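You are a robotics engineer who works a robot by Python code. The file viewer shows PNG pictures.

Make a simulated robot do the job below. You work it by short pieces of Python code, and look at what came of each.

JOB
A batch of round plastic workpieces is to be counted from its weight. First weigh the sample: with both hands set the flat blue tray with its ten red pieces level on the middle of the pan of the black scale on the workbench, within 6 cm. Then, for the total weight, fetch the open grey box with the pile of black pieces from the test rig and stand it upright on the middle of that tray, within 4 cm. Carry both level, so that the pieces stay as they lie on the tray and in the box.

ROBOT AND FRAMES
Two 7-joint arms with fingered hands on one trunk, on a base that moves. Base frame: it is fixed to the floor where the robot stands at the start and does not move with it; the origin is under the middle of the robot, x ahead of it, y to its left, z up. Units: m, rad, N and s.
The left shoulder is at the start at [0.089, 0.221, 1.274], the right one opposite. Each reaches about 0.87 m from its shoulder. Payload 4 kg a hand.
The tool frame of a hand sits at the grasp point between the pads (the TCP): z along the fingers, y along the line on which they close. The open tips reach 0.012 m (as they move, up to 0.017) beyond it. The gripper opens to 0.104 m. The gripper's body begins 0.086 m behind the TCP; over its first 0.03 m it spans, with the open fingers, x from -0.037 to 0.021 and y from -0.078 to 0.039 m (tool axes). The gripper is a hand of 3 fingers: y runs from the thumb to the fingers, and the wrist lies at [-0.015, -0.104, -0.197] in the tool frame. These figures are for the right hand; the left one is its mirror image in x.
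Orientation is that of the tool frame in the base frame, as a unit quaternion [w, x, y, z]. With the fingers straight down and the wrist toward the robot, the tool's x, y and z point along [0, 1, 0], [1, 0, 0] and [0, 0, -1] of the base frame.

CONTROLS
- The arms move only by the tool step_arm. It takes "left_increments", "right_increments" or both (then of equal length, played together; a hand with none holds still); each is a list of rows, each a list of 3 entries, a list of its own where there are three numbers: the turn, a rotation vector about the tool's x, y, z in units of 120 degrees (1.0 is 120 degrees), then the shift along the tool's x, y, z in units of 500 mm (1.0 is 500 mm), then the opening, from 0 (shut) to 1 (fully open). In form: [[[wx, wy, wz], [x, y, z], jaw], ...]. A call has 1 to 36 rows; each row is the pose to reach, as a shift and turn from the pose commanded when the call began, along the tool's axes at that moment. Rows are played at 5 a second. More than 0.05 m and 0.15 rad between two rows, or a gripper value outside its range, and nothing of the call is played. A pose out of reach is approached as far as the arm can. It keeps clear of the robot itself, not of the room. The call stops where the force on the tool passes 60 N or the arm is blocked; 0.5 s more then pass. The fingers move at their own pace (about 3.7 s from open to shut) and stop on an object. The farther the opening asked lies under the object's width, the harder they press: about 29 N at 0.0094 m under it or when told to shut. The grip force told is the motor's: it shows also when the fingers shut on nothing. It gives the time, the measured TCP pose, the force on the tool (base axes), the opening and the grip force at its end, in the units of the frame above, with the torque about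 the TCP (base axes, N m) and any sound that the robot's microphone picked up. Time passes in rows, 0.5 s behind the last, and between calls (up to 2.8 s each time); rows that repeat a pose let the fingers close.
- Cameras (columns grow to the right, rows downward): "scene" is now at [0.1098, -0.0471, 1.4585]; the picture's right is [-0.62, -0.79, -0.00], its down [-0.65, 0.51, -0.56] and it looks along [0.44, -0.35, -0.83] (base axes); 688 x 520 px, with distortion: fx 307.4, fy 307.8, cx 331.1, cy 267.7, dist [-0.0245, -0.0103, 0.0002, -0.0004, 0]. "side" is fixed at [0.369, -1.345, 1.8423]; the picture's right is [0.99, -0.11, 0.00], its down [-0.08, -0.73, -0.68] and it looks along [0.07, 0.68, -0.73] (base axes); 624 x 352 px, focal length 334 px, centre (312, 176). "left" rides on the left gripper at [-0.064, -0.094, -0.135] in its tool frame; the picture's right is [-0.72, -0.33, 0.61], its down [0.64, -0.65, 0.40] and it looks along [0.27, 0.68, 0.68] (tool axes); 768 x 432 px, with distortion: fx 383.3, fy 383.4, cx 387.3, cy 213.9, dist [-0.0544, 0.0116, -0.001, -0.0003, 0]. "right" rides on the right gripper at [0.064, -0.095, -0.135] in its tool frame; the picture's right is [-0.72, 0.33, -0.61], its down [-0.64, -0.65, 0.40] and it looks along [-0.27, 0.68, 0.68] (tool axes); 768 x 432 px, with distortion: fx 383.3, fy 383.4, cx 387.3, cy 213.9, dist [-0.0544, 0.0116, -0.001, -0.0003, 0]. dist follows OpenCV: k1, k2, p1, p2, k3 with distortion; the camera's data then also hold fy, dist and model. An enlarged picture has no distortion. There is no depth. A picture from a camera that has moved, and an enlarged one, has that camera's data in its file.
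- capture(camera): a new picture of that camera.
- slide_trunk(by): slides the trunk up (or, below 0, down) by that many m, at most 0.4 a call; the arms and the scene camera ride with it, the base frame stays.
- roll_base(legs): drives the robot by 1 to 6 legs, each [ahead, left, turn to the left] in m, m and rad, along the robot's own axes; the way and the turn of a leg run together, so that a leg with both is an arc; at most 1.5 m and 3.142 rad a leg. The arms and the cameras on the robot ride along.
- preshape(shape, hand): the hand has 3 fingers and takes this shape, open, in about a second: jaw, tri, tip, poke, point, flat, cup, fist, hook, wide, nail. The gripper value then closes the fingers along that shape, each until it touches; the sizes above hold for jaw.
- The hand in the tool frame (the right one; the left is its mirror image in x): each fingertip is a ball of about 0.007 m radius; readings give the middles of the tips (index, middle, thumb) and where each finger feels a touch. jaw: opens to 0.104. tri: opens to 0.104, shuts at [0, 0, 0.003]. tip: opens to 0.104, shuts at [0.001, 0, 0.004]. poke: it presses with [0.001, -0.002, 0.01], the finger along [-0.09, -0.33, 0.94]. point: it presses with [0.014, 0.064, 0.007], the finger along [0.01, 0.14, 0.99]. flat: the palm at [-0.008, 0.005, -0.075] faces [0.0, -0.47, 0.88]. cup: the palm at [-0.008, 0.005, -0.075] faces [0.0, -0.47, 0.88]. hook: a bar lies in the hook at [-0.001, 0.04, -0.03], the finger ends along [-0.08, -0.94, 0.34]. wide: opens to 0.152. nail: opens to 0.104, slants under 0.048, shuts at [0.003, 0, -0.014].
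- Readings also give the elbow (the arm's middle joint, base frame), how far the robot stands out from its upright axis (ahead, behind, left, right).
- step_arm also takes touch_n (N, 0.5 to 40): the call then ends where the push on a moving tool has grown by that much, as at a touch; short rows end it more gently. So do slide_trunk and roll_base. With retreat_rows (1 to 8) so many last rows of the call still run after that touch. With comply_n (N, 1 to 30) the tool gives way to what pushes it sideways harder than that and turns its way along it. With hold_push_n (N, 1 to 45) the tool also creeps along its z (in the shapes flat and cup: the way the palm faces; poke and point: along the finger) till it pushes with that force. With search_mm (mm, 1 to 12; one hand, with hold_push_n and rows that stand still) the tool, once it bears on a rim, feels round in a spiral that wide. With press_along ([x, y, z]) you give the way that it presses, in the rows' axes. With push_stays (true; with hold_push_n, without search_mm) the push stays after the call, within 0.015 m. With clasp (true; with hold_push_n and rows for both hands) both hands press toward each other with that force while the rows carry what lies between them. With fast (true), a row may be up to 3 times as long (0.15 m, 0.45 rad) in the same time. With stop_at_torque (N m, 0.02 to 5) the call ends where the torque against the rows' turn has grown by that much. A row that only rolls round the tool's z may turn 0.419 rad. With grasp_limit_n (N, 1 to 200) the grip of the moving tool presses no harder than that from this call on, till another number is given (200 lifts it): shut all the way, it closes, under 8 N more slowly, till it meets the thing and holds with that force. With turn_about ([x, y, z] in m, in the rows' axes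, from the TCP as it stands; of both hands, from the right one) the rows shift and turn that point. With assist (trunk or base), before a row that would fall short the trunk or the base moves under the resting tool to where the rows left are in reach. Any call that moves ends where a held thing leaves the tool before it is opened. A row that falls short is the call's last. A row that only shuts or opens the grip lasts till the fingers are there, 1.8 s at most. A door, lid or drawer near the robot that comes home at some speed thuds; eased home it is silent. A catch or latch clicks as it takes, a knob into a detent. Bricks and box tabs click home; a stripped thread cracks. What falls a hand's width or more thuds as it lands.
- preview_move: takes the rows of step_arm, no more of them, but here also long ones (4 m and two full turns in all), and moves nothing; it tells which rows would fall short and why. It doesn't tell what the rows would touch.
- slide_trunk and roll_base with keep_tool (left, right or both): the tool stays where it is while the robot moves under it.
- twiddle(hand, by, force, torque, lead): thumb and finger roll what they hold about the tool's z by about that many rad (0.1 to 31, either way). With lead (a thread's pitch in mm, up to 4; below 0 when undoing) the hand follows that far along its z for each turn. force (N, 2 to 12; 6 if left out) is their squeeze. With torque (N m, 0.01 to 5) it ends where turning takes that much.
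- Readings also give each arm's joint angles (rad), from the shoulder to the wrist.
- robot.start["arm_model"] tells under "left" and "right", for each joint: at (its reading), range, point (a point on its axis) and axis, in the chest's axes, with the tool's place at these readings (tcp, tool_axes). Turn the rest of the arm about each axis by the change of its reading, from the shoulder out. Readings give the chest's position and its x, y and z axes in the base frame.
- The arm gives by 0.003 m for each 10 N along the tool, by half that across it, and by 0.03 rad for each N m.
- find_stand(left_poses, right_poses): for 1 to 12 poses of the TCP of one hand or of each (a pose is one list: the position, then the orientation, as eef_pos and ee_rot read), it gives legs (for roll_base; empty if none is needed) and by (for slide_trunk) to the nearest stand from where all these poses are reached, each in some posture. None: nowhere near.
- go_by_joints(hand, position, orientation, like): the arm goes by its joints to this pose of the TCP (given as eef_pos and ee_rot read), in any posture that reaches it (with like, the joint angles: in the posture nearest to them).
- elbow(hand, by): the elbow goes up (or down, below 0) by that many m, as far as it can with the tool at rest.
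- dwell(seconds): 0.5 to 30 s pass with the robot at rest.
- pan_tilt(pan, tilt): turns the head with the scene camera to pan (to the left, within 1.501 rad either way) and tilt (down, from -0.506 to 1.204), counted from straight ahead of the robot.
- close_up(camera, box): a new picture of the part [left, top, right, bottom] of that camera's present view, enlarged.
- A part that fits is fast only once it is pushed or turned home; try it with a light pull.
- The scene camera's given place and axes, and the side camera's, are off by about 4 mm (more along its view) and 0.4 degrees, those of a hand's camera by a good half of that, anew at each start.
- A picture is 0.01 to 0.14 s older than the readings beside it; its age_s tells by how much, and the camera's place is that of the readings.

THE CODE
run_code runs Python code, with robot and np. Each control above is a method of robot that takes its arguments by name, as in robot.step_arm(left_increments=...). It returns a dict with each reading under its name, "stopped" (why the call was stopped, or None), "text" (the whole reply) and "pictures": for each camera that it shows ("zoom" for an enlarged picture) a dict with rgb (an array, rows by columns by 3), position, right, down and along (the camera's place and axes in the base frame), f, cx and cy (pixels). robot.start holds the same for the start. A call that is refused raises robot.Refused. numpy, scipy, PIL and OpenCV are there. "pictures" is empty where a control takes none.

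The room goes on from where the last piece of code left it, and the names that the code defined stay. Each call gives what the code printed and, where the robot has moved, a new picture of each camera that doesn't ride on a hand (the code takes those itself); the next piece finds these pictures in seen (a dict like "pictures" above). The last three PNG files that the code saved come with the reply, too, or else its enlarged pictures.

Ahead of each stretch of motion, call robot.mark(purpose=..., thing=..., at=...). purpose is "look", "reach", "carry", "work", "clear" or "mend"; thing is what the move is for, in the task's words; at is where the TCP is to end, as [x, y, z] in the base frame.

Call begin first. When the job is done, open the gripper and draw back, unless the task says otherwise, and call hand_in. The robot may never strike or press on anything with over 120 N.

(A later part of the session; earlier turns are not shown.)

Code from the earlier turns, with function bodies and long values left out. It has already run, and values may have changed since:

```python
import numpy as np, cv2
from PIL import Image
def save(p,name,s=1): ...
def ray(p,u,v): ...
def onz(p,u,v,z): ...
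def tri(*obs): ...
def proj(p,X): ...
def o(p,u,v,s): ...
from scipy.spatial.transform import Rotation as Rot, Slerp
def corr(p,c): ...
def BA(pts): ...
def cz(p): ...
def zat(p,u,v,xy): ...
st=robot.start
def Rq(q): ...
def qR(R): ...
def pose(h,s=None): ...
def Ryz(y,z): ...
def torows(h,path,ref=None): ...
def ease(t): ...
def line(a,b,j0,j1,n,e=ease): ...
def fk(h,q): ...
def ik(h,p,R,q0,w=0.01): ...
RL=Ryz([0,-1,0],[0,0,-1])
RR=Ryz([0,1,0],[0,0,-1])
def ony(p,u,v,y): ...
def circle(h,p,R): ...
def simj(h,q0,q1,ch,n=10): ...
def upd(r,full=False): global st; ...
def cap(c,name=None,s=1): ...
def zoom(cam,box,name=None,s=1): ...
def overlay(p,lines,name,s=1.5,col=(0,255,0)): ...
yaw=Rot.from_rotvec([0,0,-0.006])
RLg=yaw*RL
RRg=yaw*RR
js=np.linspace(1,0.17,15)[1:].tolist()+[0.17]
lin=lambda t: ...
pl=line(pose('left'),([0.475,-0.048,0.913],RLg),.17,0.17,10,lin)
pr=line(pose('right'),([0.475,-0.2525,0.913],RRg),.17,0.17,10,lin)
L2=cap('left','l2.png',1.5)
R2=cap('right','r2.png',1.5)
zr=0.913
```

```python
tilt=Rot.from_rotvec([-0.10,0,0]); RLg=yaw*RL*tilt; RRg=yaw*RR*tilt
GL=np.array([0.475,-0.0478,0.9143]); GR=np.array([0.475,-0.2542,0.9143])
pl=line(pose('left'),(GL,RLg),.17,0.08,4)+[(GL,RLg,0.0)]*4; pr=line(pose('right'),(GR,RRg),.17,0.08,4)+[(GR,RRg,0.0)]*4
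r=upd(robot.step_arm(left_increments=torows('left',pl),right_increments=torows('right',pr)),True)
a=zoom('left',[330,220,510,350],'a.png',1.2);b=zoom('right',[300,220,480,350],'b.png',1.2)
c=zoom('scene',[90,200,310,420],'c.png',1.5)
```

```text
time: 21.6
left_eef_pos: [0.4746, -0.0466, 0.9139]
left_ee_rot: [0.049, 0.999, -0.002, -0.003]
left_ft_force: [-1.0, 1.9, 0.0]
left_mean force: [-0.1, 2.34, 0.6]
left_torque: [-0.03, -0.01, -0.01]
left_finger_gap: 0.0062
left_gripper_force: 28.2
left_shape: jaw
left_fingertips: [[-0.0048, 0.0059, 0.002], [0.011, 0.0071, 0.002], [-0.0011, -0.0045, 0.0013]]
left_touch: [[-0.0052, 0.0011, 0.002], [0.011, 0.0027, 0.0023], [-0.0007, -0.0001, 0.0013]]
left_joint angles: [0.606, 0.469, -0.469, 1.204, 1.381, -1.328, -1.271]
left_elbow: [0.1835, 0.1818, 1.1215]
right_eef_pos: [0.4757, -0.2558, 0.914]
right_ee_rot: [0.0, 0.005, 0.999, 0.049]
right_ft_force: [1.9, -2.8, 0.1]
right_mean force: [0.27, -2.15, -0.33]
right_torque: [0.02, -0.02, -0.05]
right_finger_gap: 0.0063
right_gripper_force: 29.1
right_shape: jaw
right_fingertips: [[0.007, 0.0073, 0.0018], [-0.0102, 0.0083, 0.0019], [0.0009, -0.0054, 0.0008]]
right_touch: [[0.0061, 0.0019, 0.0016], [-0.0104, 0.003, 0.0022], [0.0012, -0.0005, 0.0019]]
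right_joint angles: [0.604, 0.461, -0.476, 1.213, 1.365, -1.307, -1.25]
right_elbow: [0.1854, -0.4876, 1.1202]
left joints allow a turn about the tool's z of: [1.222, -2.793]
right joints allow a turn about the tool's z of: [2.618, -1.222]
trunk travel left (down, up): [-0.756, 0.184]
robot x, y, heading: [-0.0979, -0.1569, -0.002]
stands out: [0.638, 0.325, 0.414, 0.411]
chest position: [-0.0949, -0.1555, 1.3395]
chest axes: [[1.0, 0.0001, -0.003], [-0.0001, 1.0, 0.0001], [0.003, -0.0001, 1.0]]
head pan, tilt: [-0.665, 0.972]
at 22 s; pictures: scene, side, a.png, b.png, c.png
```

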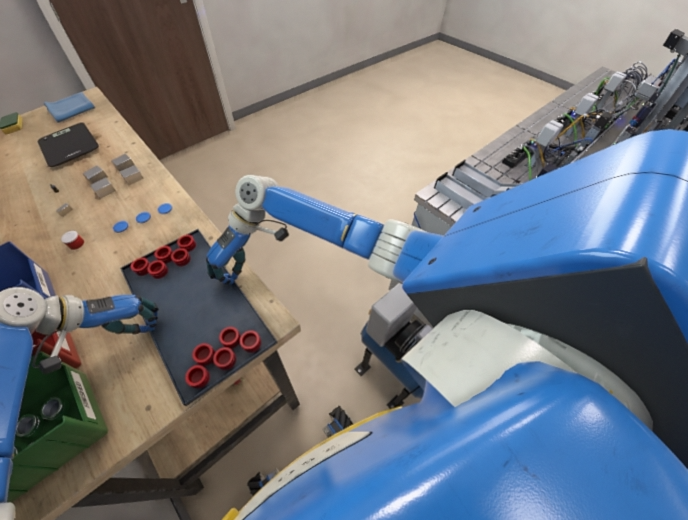

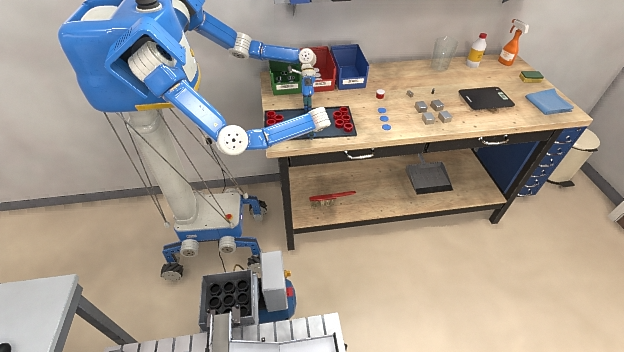

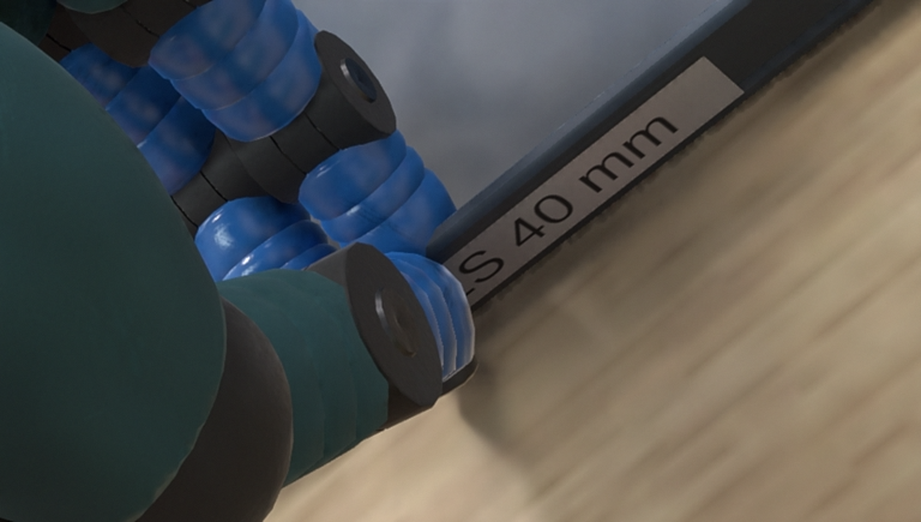

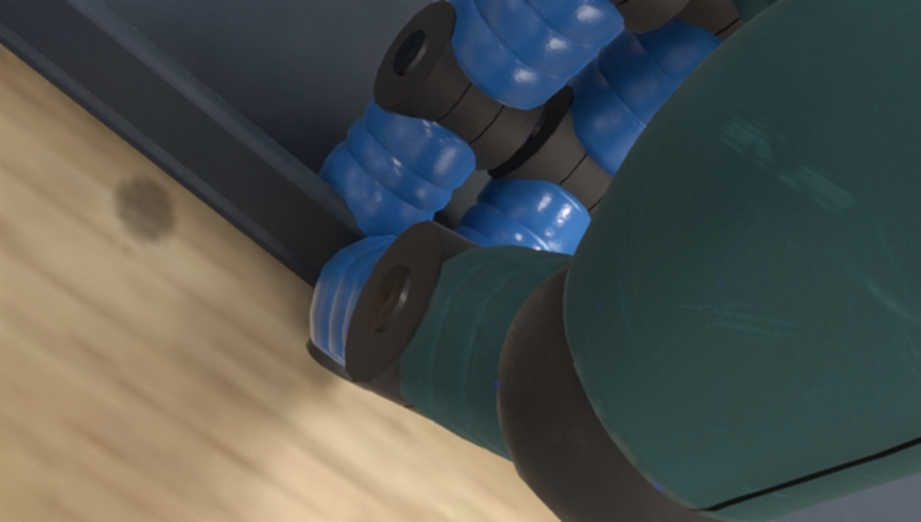

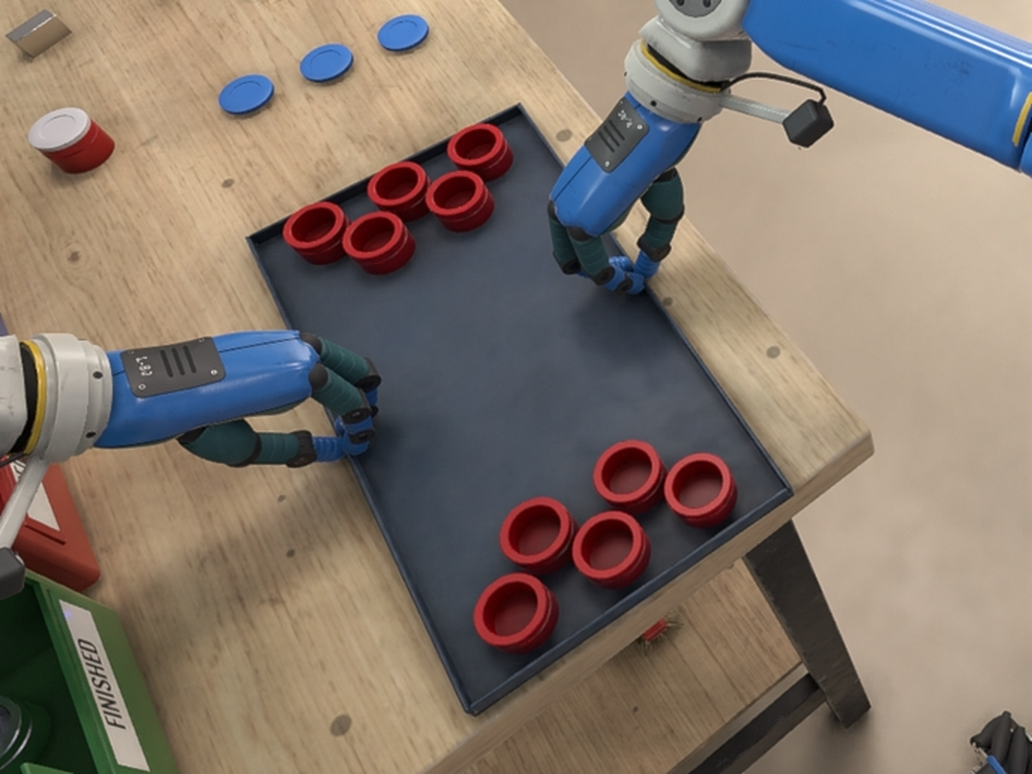

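```python
ZL0,ZR0=a,b
robot.mark(purpose='carry',thing='flat blue tray',at=[0.475,-0.048,0.945])
CMD={'left':(GL,RLg),'right':(GR,RRg)}
def both(d,n,j=0,e=ease,full=False,**k):
    inc={}
    for h in ('left','right'):
        p,R=CMD[h]; inc[h+'_increments']=torows(h,line((p,R),(p+np.array(d),R),j,j,n,e),CMD[h]); CMD[h]=(p+np.array(d),R)
    return upd(robot.step_arm(**inc,**k),full)
r=both([0,0,0.025],8,full=True)
a=zoom('left',[330,220,510,350],'a.png',1.2);b=zoom('right',[300,220,480,350],'b.png',1.2)
c=zoom('side',[255,90,365,152],'c.png',2)
```

```text
time: 23.7
left_eef_pos: [0.4756, -0.0459, 0.938]
left_ee_rot: [0.05, 0.999, -0.001, -0.004]
left_ft_force: [0.1, 2.7, -0.6]
left_torque: [-0.04, 0.01, -0.04]
left_finger_gap: 0.0058
left_gripper_force: 29.3
left_shape: jaw
left_fingertips: [[-0.0048, 0.0059, 0.002], [0.011, 0.0071, 0.002], [-0.0011, -0.0045, 0.0013]]
left_touch: [[-0.0051, 0.0021, 0.0028], [0.0113, 0.0018, 0.0021], [-0.0012, -0.0011, 0.0017]]
left_joint angles: [0.613, 0.492, -0.457, 1.267, 1.386, -1.36, -1.215]
left_elbow: [0.1846, 0.1865, 1.126]
right_eef_pos: [0.4749, -0.2551, 0.9382]
right_ee_rot: [0.0, 0.005, 0.999, 0.049]
right_ft_force: [0.9, -2.1, -2.7]
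right_torque: [-0.02, -0.03, -0.04]
right_finger_gap: 0.006
right_gripper_force: 28.9
right_shape: jaw
right_fingertips: [[0.0083, 0.0073, 0.0026], [-0.0096, 0.0072, 0.0025], [0.0009, -0.0054, 0.0008]]
right_touch: [[0.0082, 0.0028, 0.0016], [-0.0102, 0.0035, 0.0017], [0.0013, -0.0003, 0.0023]]
right_joint angles: [0.611, 0.483, -0.466, 1.283, 1.368, -1.339, -1.189]
right_elbow: [0.1863, -0.495, 1.1251]
left joints allow a turn about the tool's z of: [1.92, -3.142]
right joints allow a turn about the tool's z of: [2.967, -1.92]
trunk travel left (down, up): [-0.756, 0.184]
robot x, y, heading: [-0.0979, -0.1569, -0.002]
stands out: [0.64, 0.325, 0.421, 0.418]
chest position: [-0.0951, -0.1546, 1.3396]
chest axes: [[1.0, 0.0001, -0.0036], [-0.0001, 1.0, -0.0001], [0.0036, 0.0001, 1.0]]
head pan, tilt: [-0.665, 0.972]
at 24 s; pictures: scene, side, a.png, b.png, c.png
```

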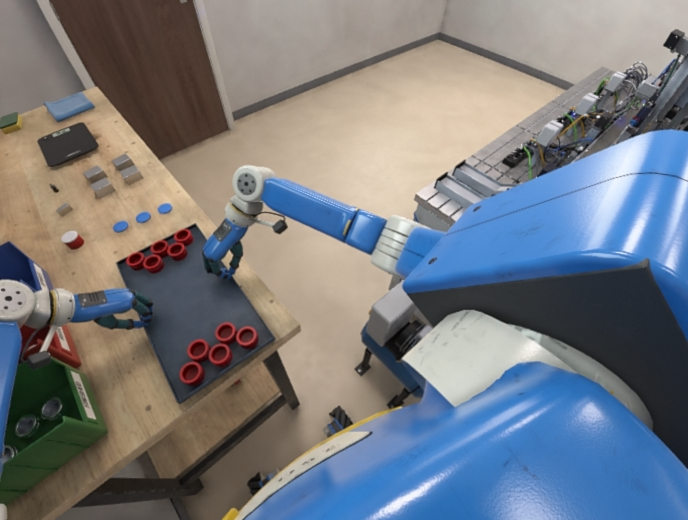

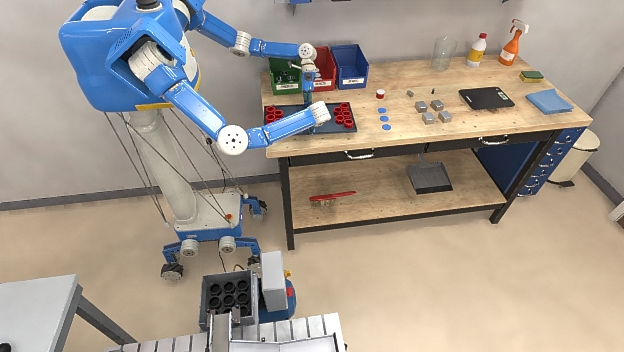

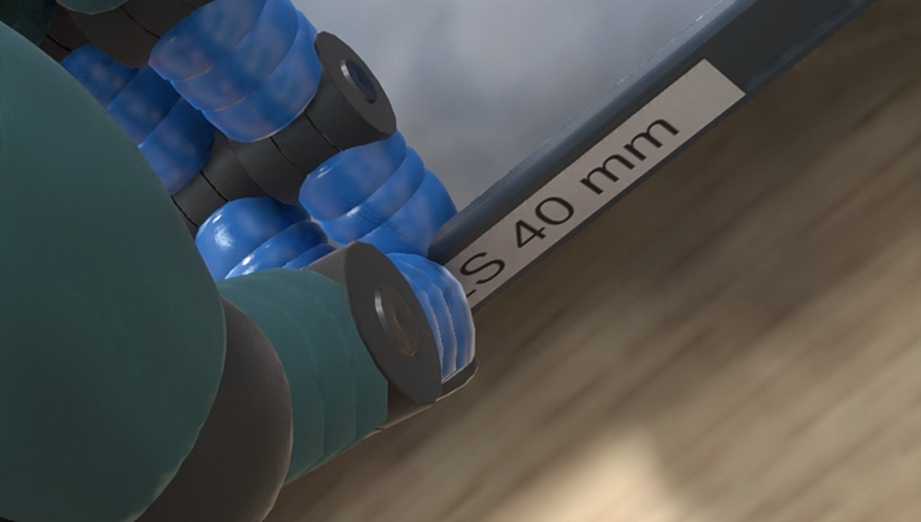

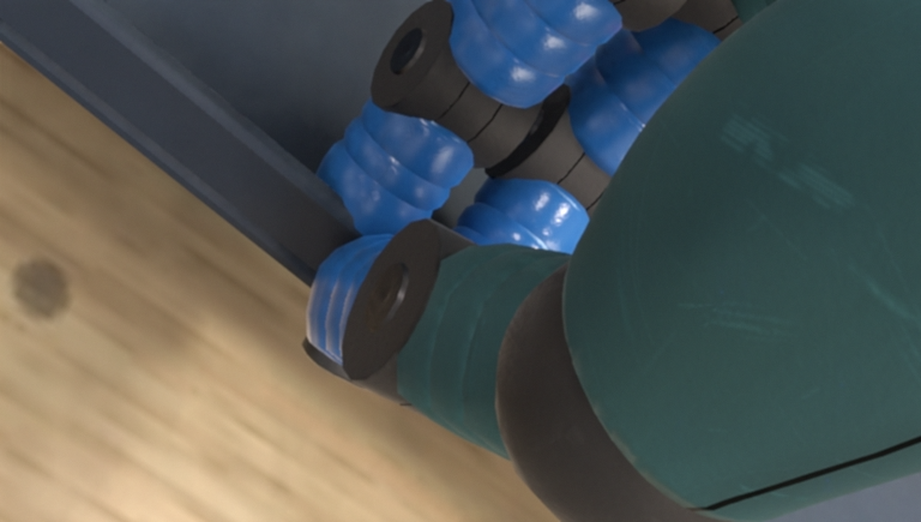

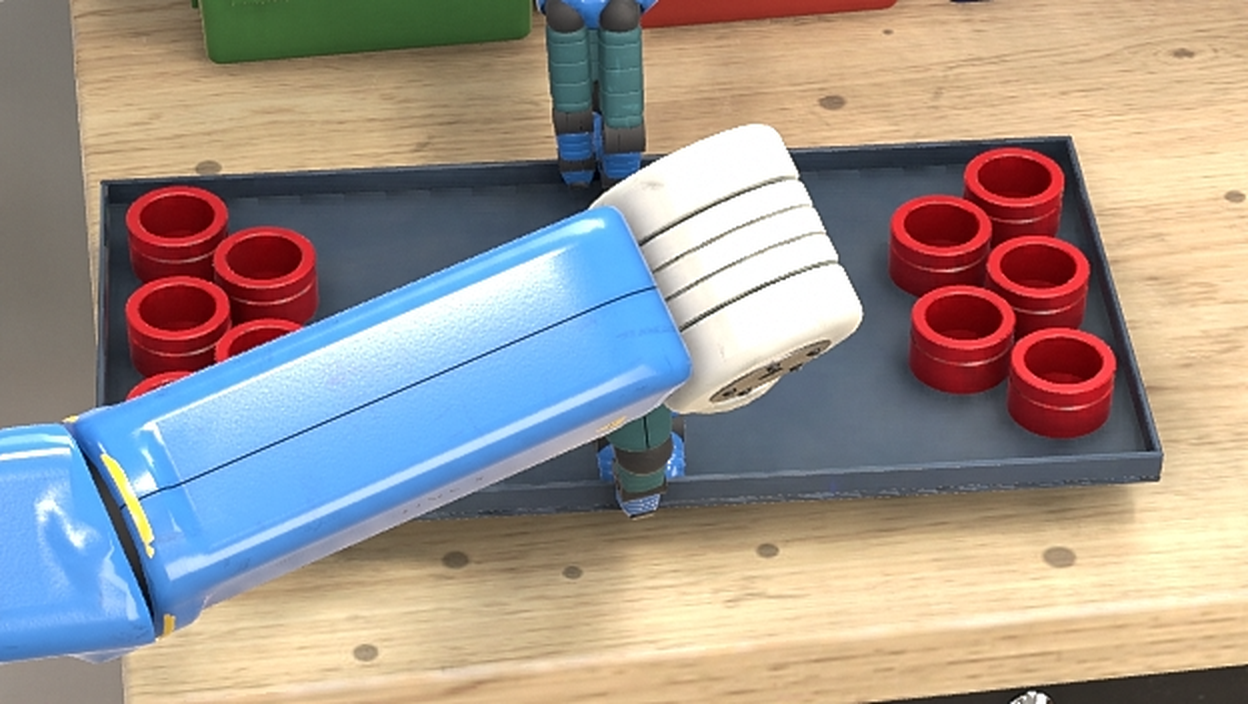

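```python
ZL1,ZR1=a,b
robot.mark(purpose='carry',thing='flat blue tray',at=[0.475,-0.048,0.99])
r=upd(robot.slide_trunk(by=0.05))
robot.mark(purpose='look',thing='way round the test rig',at=[0.475,-0.048,0.99])
r=upd(robot.pan_tilt(pan=-1.5,tilt=0.45))
S3=cap('scene','s3.png',2)
a=zoom('left',[330,220,510,350],'a.png',1.2);b=zoom('right',[300,220,480,350],'b.png',1.2)
```

```text
t 25.0 stopped: None base [-0.098, -0.1569, -0.002] out [0.641, 0.325, 0.421, 0.418] chest [-0.0938, -0.1552, 1.3888]
  left [0.4756, -0.0466, 0.9872] [0.05, 0.999, -0.001, -0.004] F [0.3, 3.0, -1.9] T [0.0, 0.0, 0.0] gap 0.0058 28.9 elbow [0.1859, 0.188, 1.1789]
  right [0.476, -0.256, 0.9869] [-0.001, 0.005, 0.999, 0.049] F [-0.6, -2.7, -1.5] T [0.01, 0.02, -0.02] gap 0.006 29.0 elbow [0.1862, -0.496, 1.1735]
  * left_touch: [[-0.0054, 0.0017, 0.002], [0.0116, 0.002, 0.0021], [-0.0008, -0.0007, 0.0015]]
  * right_touch: [[0.0079, 0.0034, 0.0016], [-0.0096, 0.0032, 0.0016], [0.0008, -0.0004, 0.0019]]
t 26.5 stopped: None base [-0.0979, -0.1569, -0.002] out [0.64, 0.325, 0.421, 0.418] chest [-0.0943, -0.1553, 1.3888]
  left [0.4751, -0.0469, 0.9877] [0.05, 0.999, -0.001, -0.004] F [-0.9, 3.9, -1.8] T [0.03, 0.01, -0.02] gap 0.0058 29.4 elbow [0.1859, 0.188, 1.1789]
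  right [0.4756, -0.2564, 0.9873] [-0.001, 0.004, 0.999, 0.048] F [0.1, -3.3, -2.1] T [0.02, 0.0, 0.04] gap 0.0061 28.7 elbow [0.1862, -0.496, 1.1735]
  * left_touch: [[-0.0054, 0.0022, 0.0014], [0.0111, 0.0017, 0.0019], [-0.0017, -0.0013, 0.0013]]
  * right_touch: [[0.0057, 0.0031, 0.0016], [-0.0114, 0.0038, 0.0016], [0.001, 0.0, 0.0023]]
at 27 s; pictures: scene, side, s3.png, a.png, b.png
```

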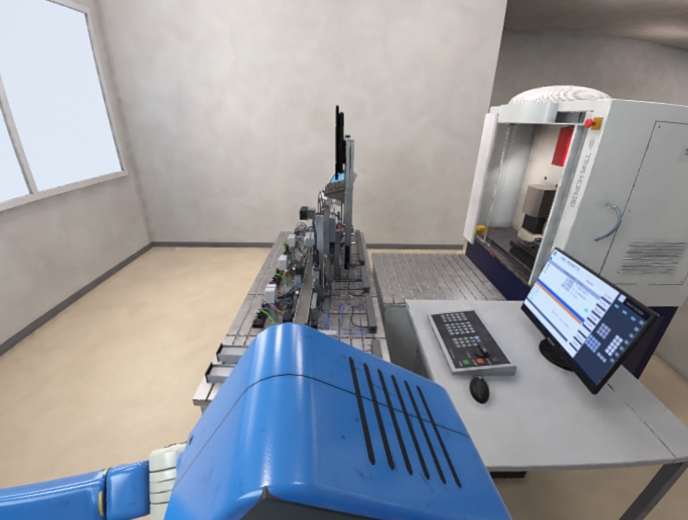

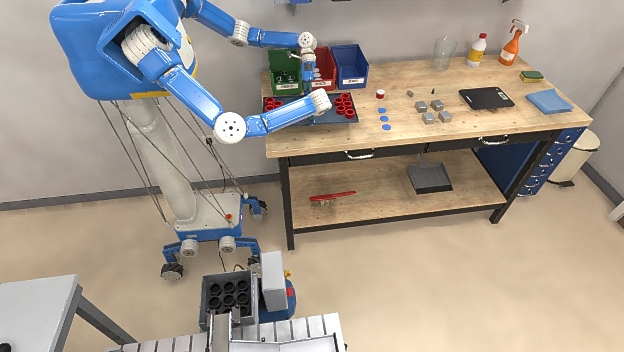

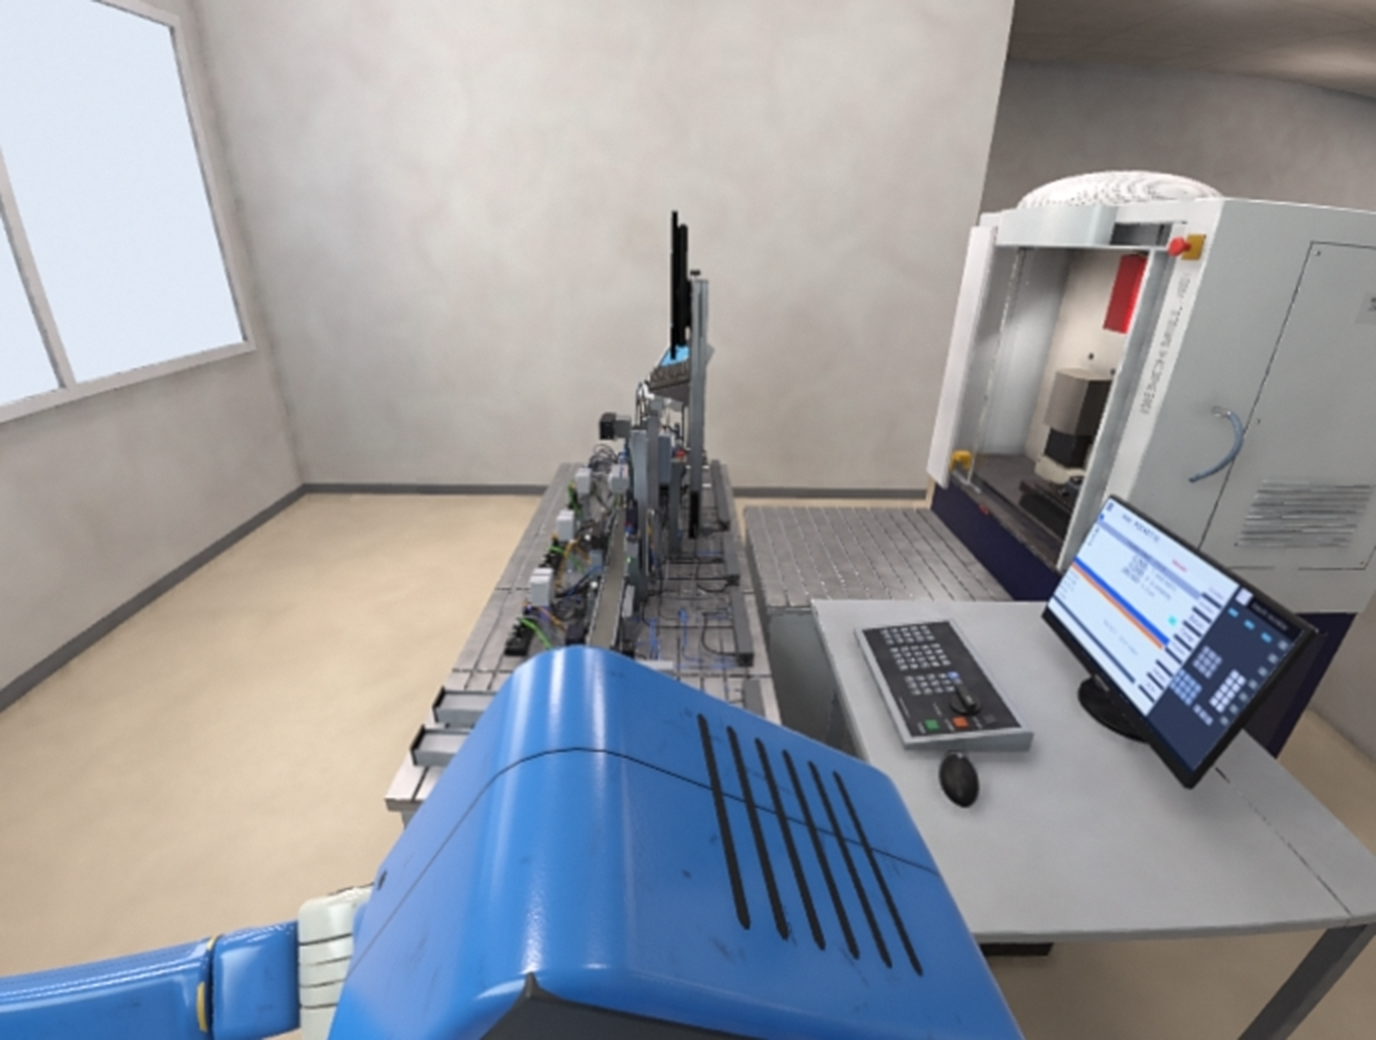

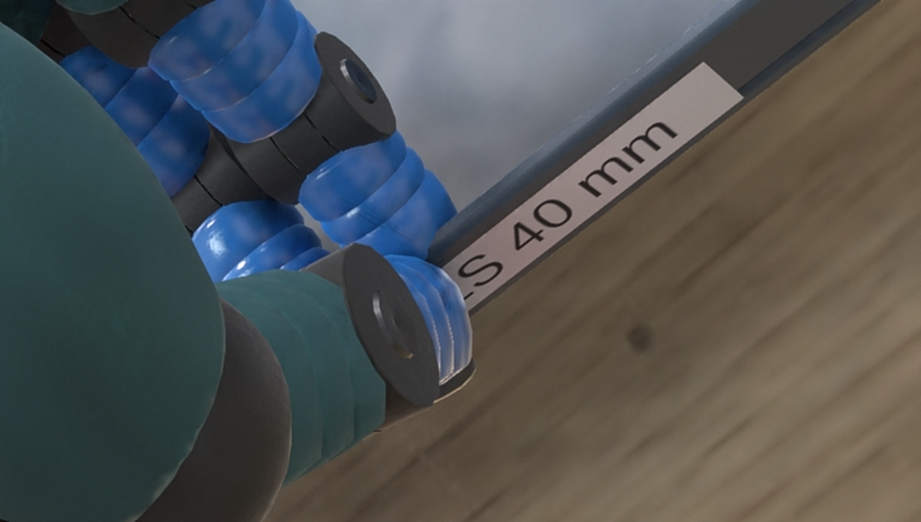

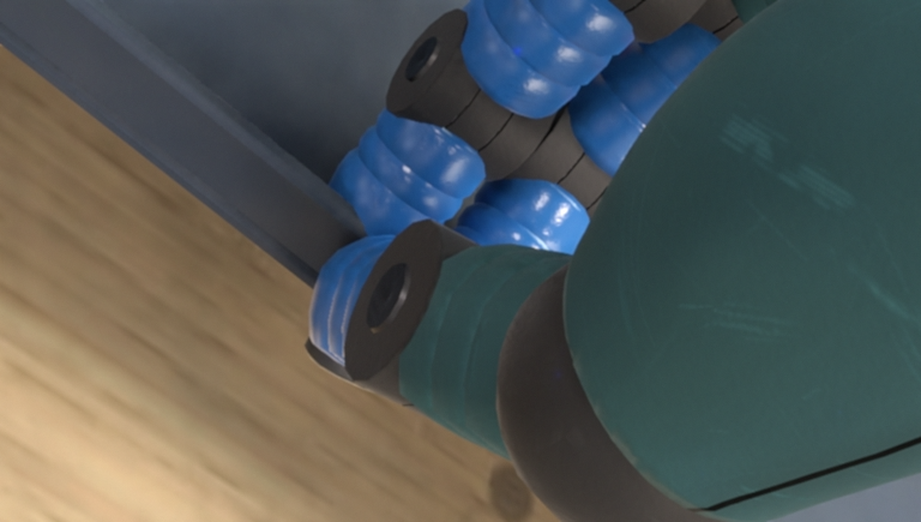

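```python
q=cz(S3)
print('desk',[onz(*o(q,u,v,2),0.75) for u,v in [(812,601),(975,928),(1376,912),(1376,865),(1245,735)]])
print('plate2',[onz(*o(q,u,v,2),0.78) for u,v in [(745,507),(928,507),(768,606),(562,464),(727,462)]])
print('floor',[onz(*o(q,u,v,2),0) for u,v in [(305,494),(925,499),(0,712),(1310,708),(1376,765),(1050,955),(985,953)]])
print('wall end',ony(*o(q,985,200,2),-4.3),ony(*o(q,1015,2,2),-4.3))
a=zoom('scene',[540,260,688,520],'a.png',1.5);b=zoom('scene',[440,0,688,200],'b.png',1.5)
```

```text
desk [array([-0.3354, -1.7076,  0.75  ]), array([-0.4444, -0.8185,  0.75  ]), array([-1.0849, -0.8436,  0.75  ]), array([-1.1589, -0.9297,  0.75  ]), array([-1.1488, -1.2418,  0.75  ])]
plate2 [array([-0.1785, -2.2825,  0.78  ]), array([-0.8331, -2.3315,  0.78  ]), array([-0.2074, -1.6252,  0.78  ]), array([ 0.575 , -2.6966,  0.78  ]), array([-0.1247, -2.7733,  0.78  ])]
floor [array([ 2.8517, -4.1562,  0.    ]), array([-1.5862, -4.3791,  0.    ]), array([ 2.7296, -1.8398,  0.    ]), array([-2.4903, -2.2467,  0.    ]), array([-2.4935, -1.9302,  0.    ]), array([-0.9613, -1.236 ,  0.    ]), array([-0.7938, -1.2349, -0.    ])]
wall end [-1.5784 -4.3     1.8696] [-1.5622 -4.3     2.8032]
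at 27 s; pictures: a.png, b.png
```

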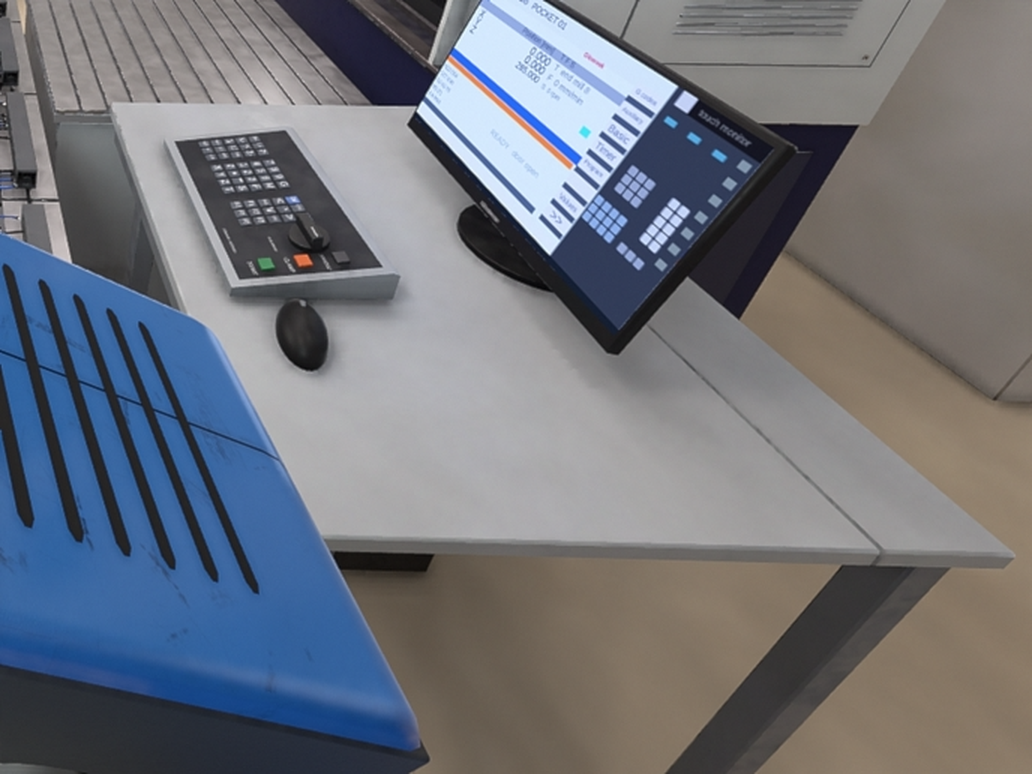

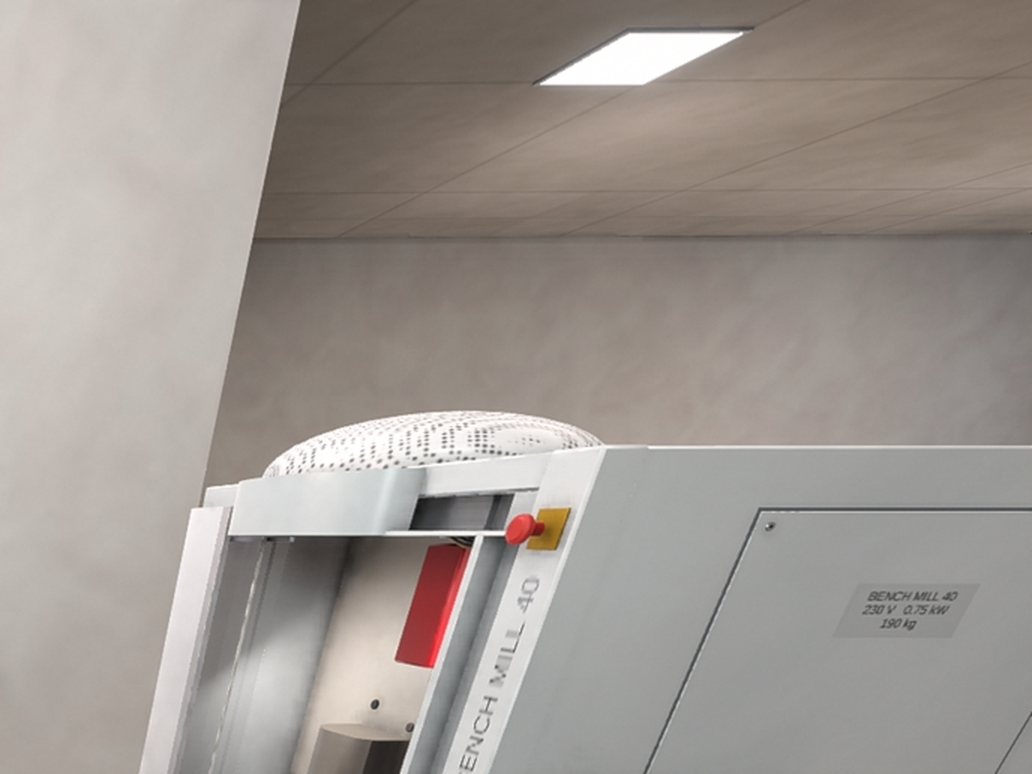

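```python
print('mill back',[ony(*o(cz(a),858,125,1.5),y) for y in (-1.6,-1.7,-1.8)], 'floor edge',onz(*o(cz(a),786,251,1.5),0),onz(*o(cz(a),995,401,1.5),0),onz(*o(cz(a),1030,404,1.5),0))
print('desk',[onz(*o(cz(a),u,v,1.5),0.82) for u,v in [(1014,555),(330,540),(110,103),(515,245)]], 'monitor',[onz(*o(cz(a),615,354,1.5),z) for z in (0.87,0.92)])
def gripcheck():
    a=zoom('left',[330,220,510,350]);b=zoom('right',[300,220,480,350]); l=cap('left'); r_=cap('right')
    Image.fromarray(np.vstack([np.hstack([a['rgb'],b['rgb']]),np.hstack([l['rgb'],r_['rgb']])]).astype('uint8')).save('grip.png')
    return a,b,l,r_
GC0=gripcheck()
robot.mark(purpose='carry',thing='flat blue tray',at=[-0.33,-0.28,0.99])
r=upd(robot.roll_base(legs=[[-0.8,-0.18,-0.3]]))
S4=cap('scene','s4.png',2)
GC1=gripcheck()
```

```text
mill back [array([-1.6823, -1.6   ,  0.8313]), array([-1.8043, -1.7   ,  0.7718]), array([-1.9263, -1.8   ,  0.7123])] floor edge [-2.4868 -2.2473  0.    ] [-2.5111 -1.7319  0.    ] [-2.5849 -1.7291  0.    ]
desk [array([-1.0834, -0.7985,  0.82  ]), array([-0.4119, -0.7636,  0.82  ]), array([-0.3116, -1.5961,  0.82  ]), array([-0.8615, -1.229 ,  0.82  ])] monitor [array([-0.8148, -0.9798,  0.87  ]), array([-0.7638, -0.9321,  0.92  ])]
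t 31.4 stopped: None base [-0.9151, -0.2128, -0.298] out [0.639, 0.327, 0.421, 0.418] chest [-0.9112, -0.216, 1.39]
  left [-0.3342, -0.2804, 0.9884] [0.048, 0.987, -0.152, -0.01] F [0.8, 1.9, -1.6] T [-0.01, -0.01, -0.06] gap 0.0054 28.6 elbow [-0.5408, 0.0279, 1.1749]
  right [-0.396, -0.4815, 0.9885] [0.008, 0.153, 0.987, 0.048] F [-0.7, -2.5, -2.1] T [-0.04, -0.02, 0.04] gap 0.0052 28.9 elbow [-0.7411, -0.6231, 1.1751]
  * left_touch: [[-0.0048, 0.0024, 0.002], [0.0116, 0.0024, 0.0009], [-0.0013, -0.0015, 0.0015]]
  * right_touch: [[0.0045, 0.0036, 0.0021], [-0.0116, 0.0032, 0.0021], [0.0003, 0.0006, 0.0023]]
at 31 s; pictures: scene, side, s4.png, grip.png
```

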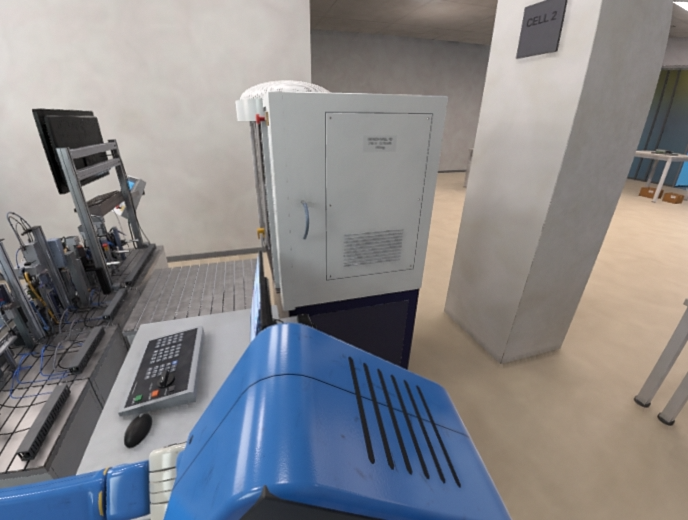

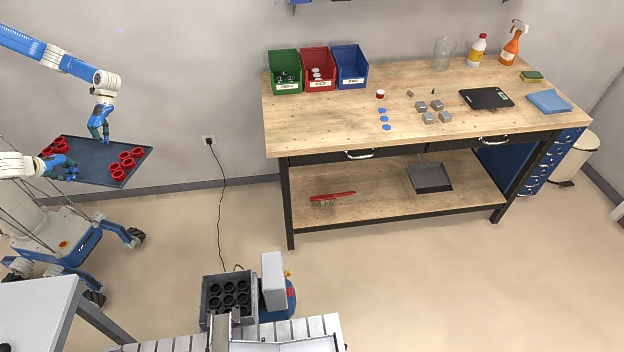

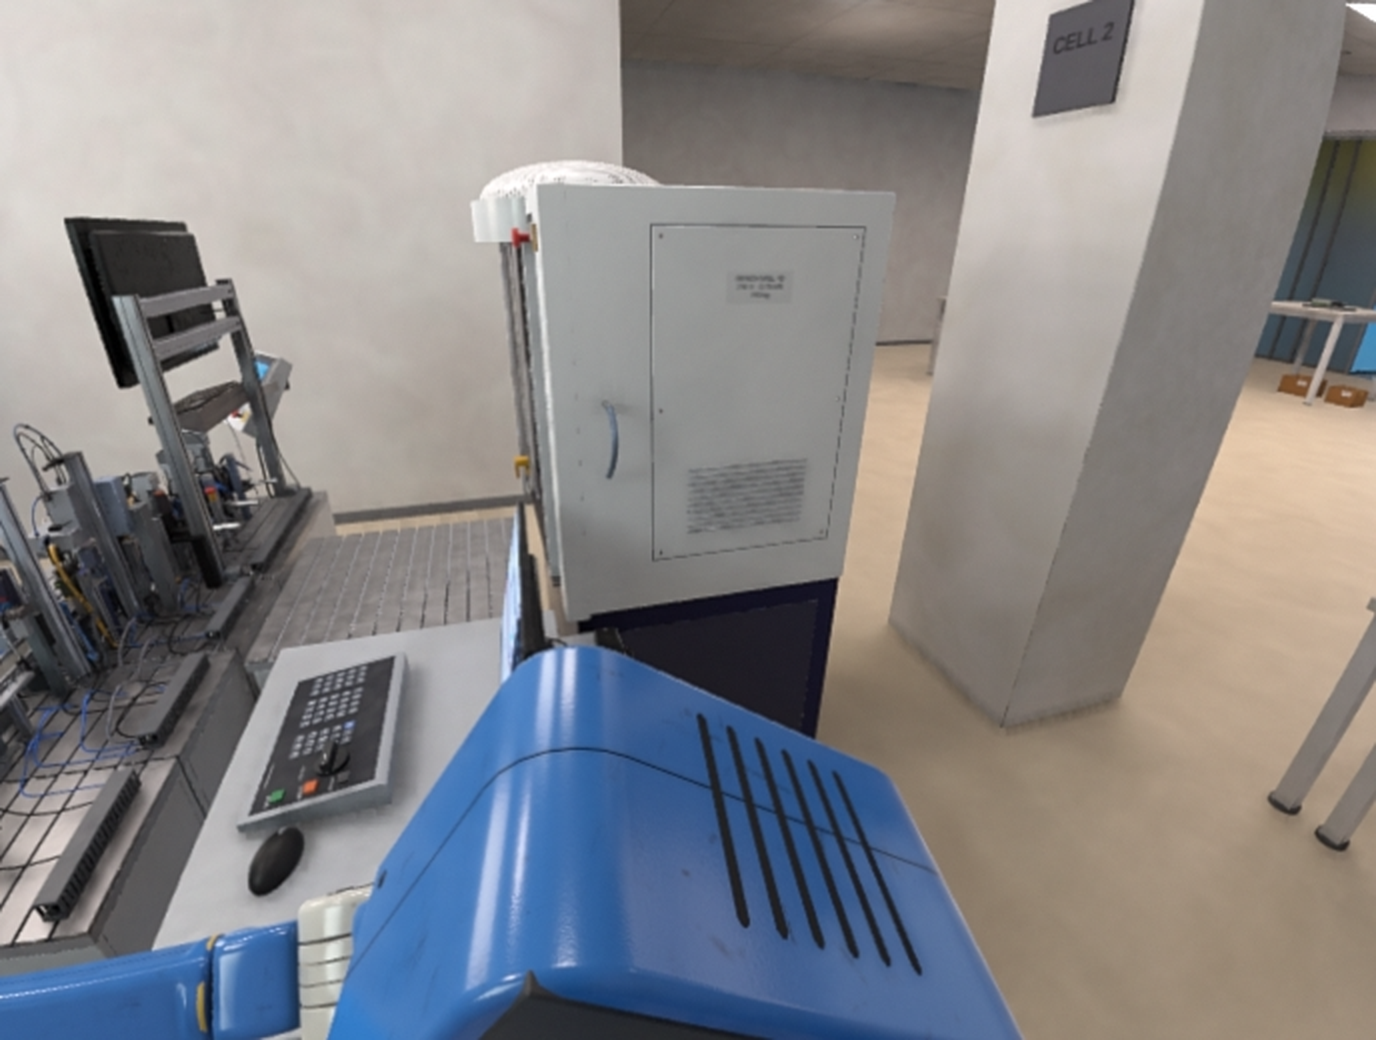

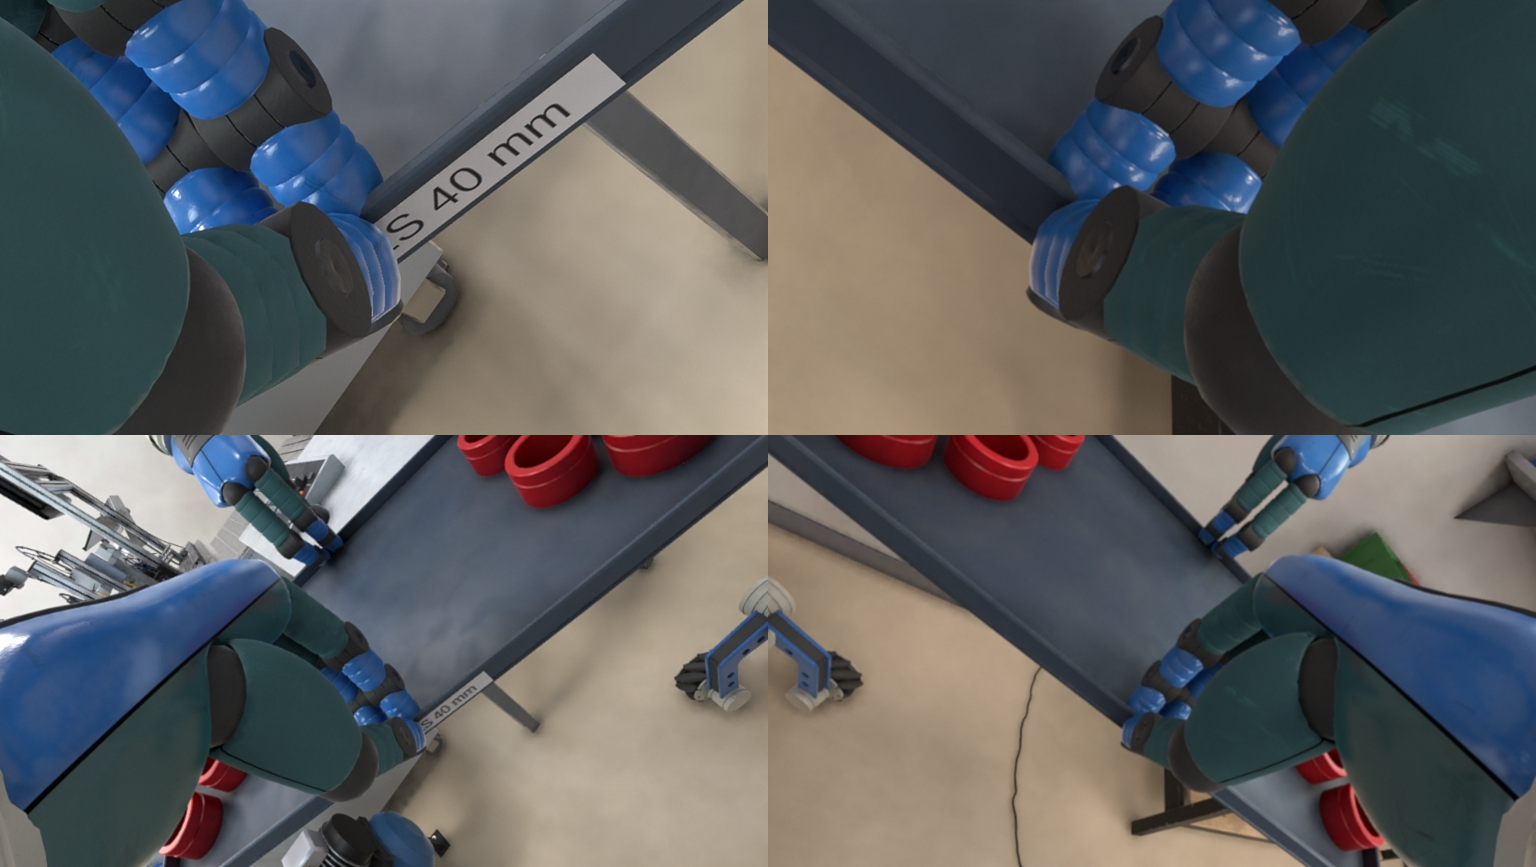

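```python
q=cz(S4)
print('pillar',[onz(*o(q,u,v,2),0) for u,v in [(890,624),(1003,728),(1120,697)]],'legs',[onz(*o(q,u,v,2),0) for u,v in [(1283,805),(1331,842)]])
print('mill',tri(o(q,842,575,2),o(cz(S3),1356,613,2)),tri(o(q,537,184,2),o(cz(S3),1222,199,2)),tri(o(q,651,225,2),o(cz(S3),1311,241,2)))
print('wall end',tri(o(q,620,2,2),o(cz(S3),1013,20,2)))
print(st['left_fingertips'],st['right_fingertips'])
def strip(ps,box,name,s=2):
    ims=[]
    for p in ps:
        im=np.asarray(p['rgb']).astype('float32')[box[1]:box[3],box[0]:box[2]]; im=np.clip(im/im.mean()*110,0,255).astype('uint8')
        im=cv2.resize(im,None,fx=s,fy=s,interpolation=cv2.INTER_CUBIC)
        for x in range(0,im.shape[1],50):
            for y in range(0,im.shape[0],50): cv2.circle(im,(x,y),1,(255,255,0),-1)
        ims.append(im)
    Image.fromarray(np.vstack([np.hstack(ims[:2]),np.hstack(ims[2:4])])).save(name)
strip([ZL0,ZL1,GC0[0],GC1[0]],[240,20,640,340],'a.png',1.8)
strip([ZR0,ZR1,GC0[1],GC1[1]],[100,20,500,340],'b.png',1.8)
```

```text
pillar [array([-2.4799, -2.4569,  0.    ]), array([-2.5149, -1.7333,  0.    ]), array([-3.1031, -1.7658,  0.    ])] legs [array([-3.181 , -1.1789,  0.    ]), array([-3.1827, -1.0211,  0.    ])]
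mill (array([-1.6511, -1.5786,  0.8475]), [0.003, 0.003]) (array([-0.9411, -1.5199,  1.7239]), [0.001, 0.001]) (array([-1.1378, -1.525 ,  1.6631]), [0.0004, 0.0004])
wall end (array([-1.5628, -4.2714,  2.7512]), [0.0343, 0.0343])
[[-0.0048, 0.0059, 0.002], [0.0112, 0.0061, 0.0026], [-0.0017, -0.0056, 0.0012]] [[0.0053, 0.0067, 0.002], [-0.0105, 0.0069, 0.0027], [0.0005, -0.0053, 0.0013]]
at 31 s; pictures: a.png, b.png
```

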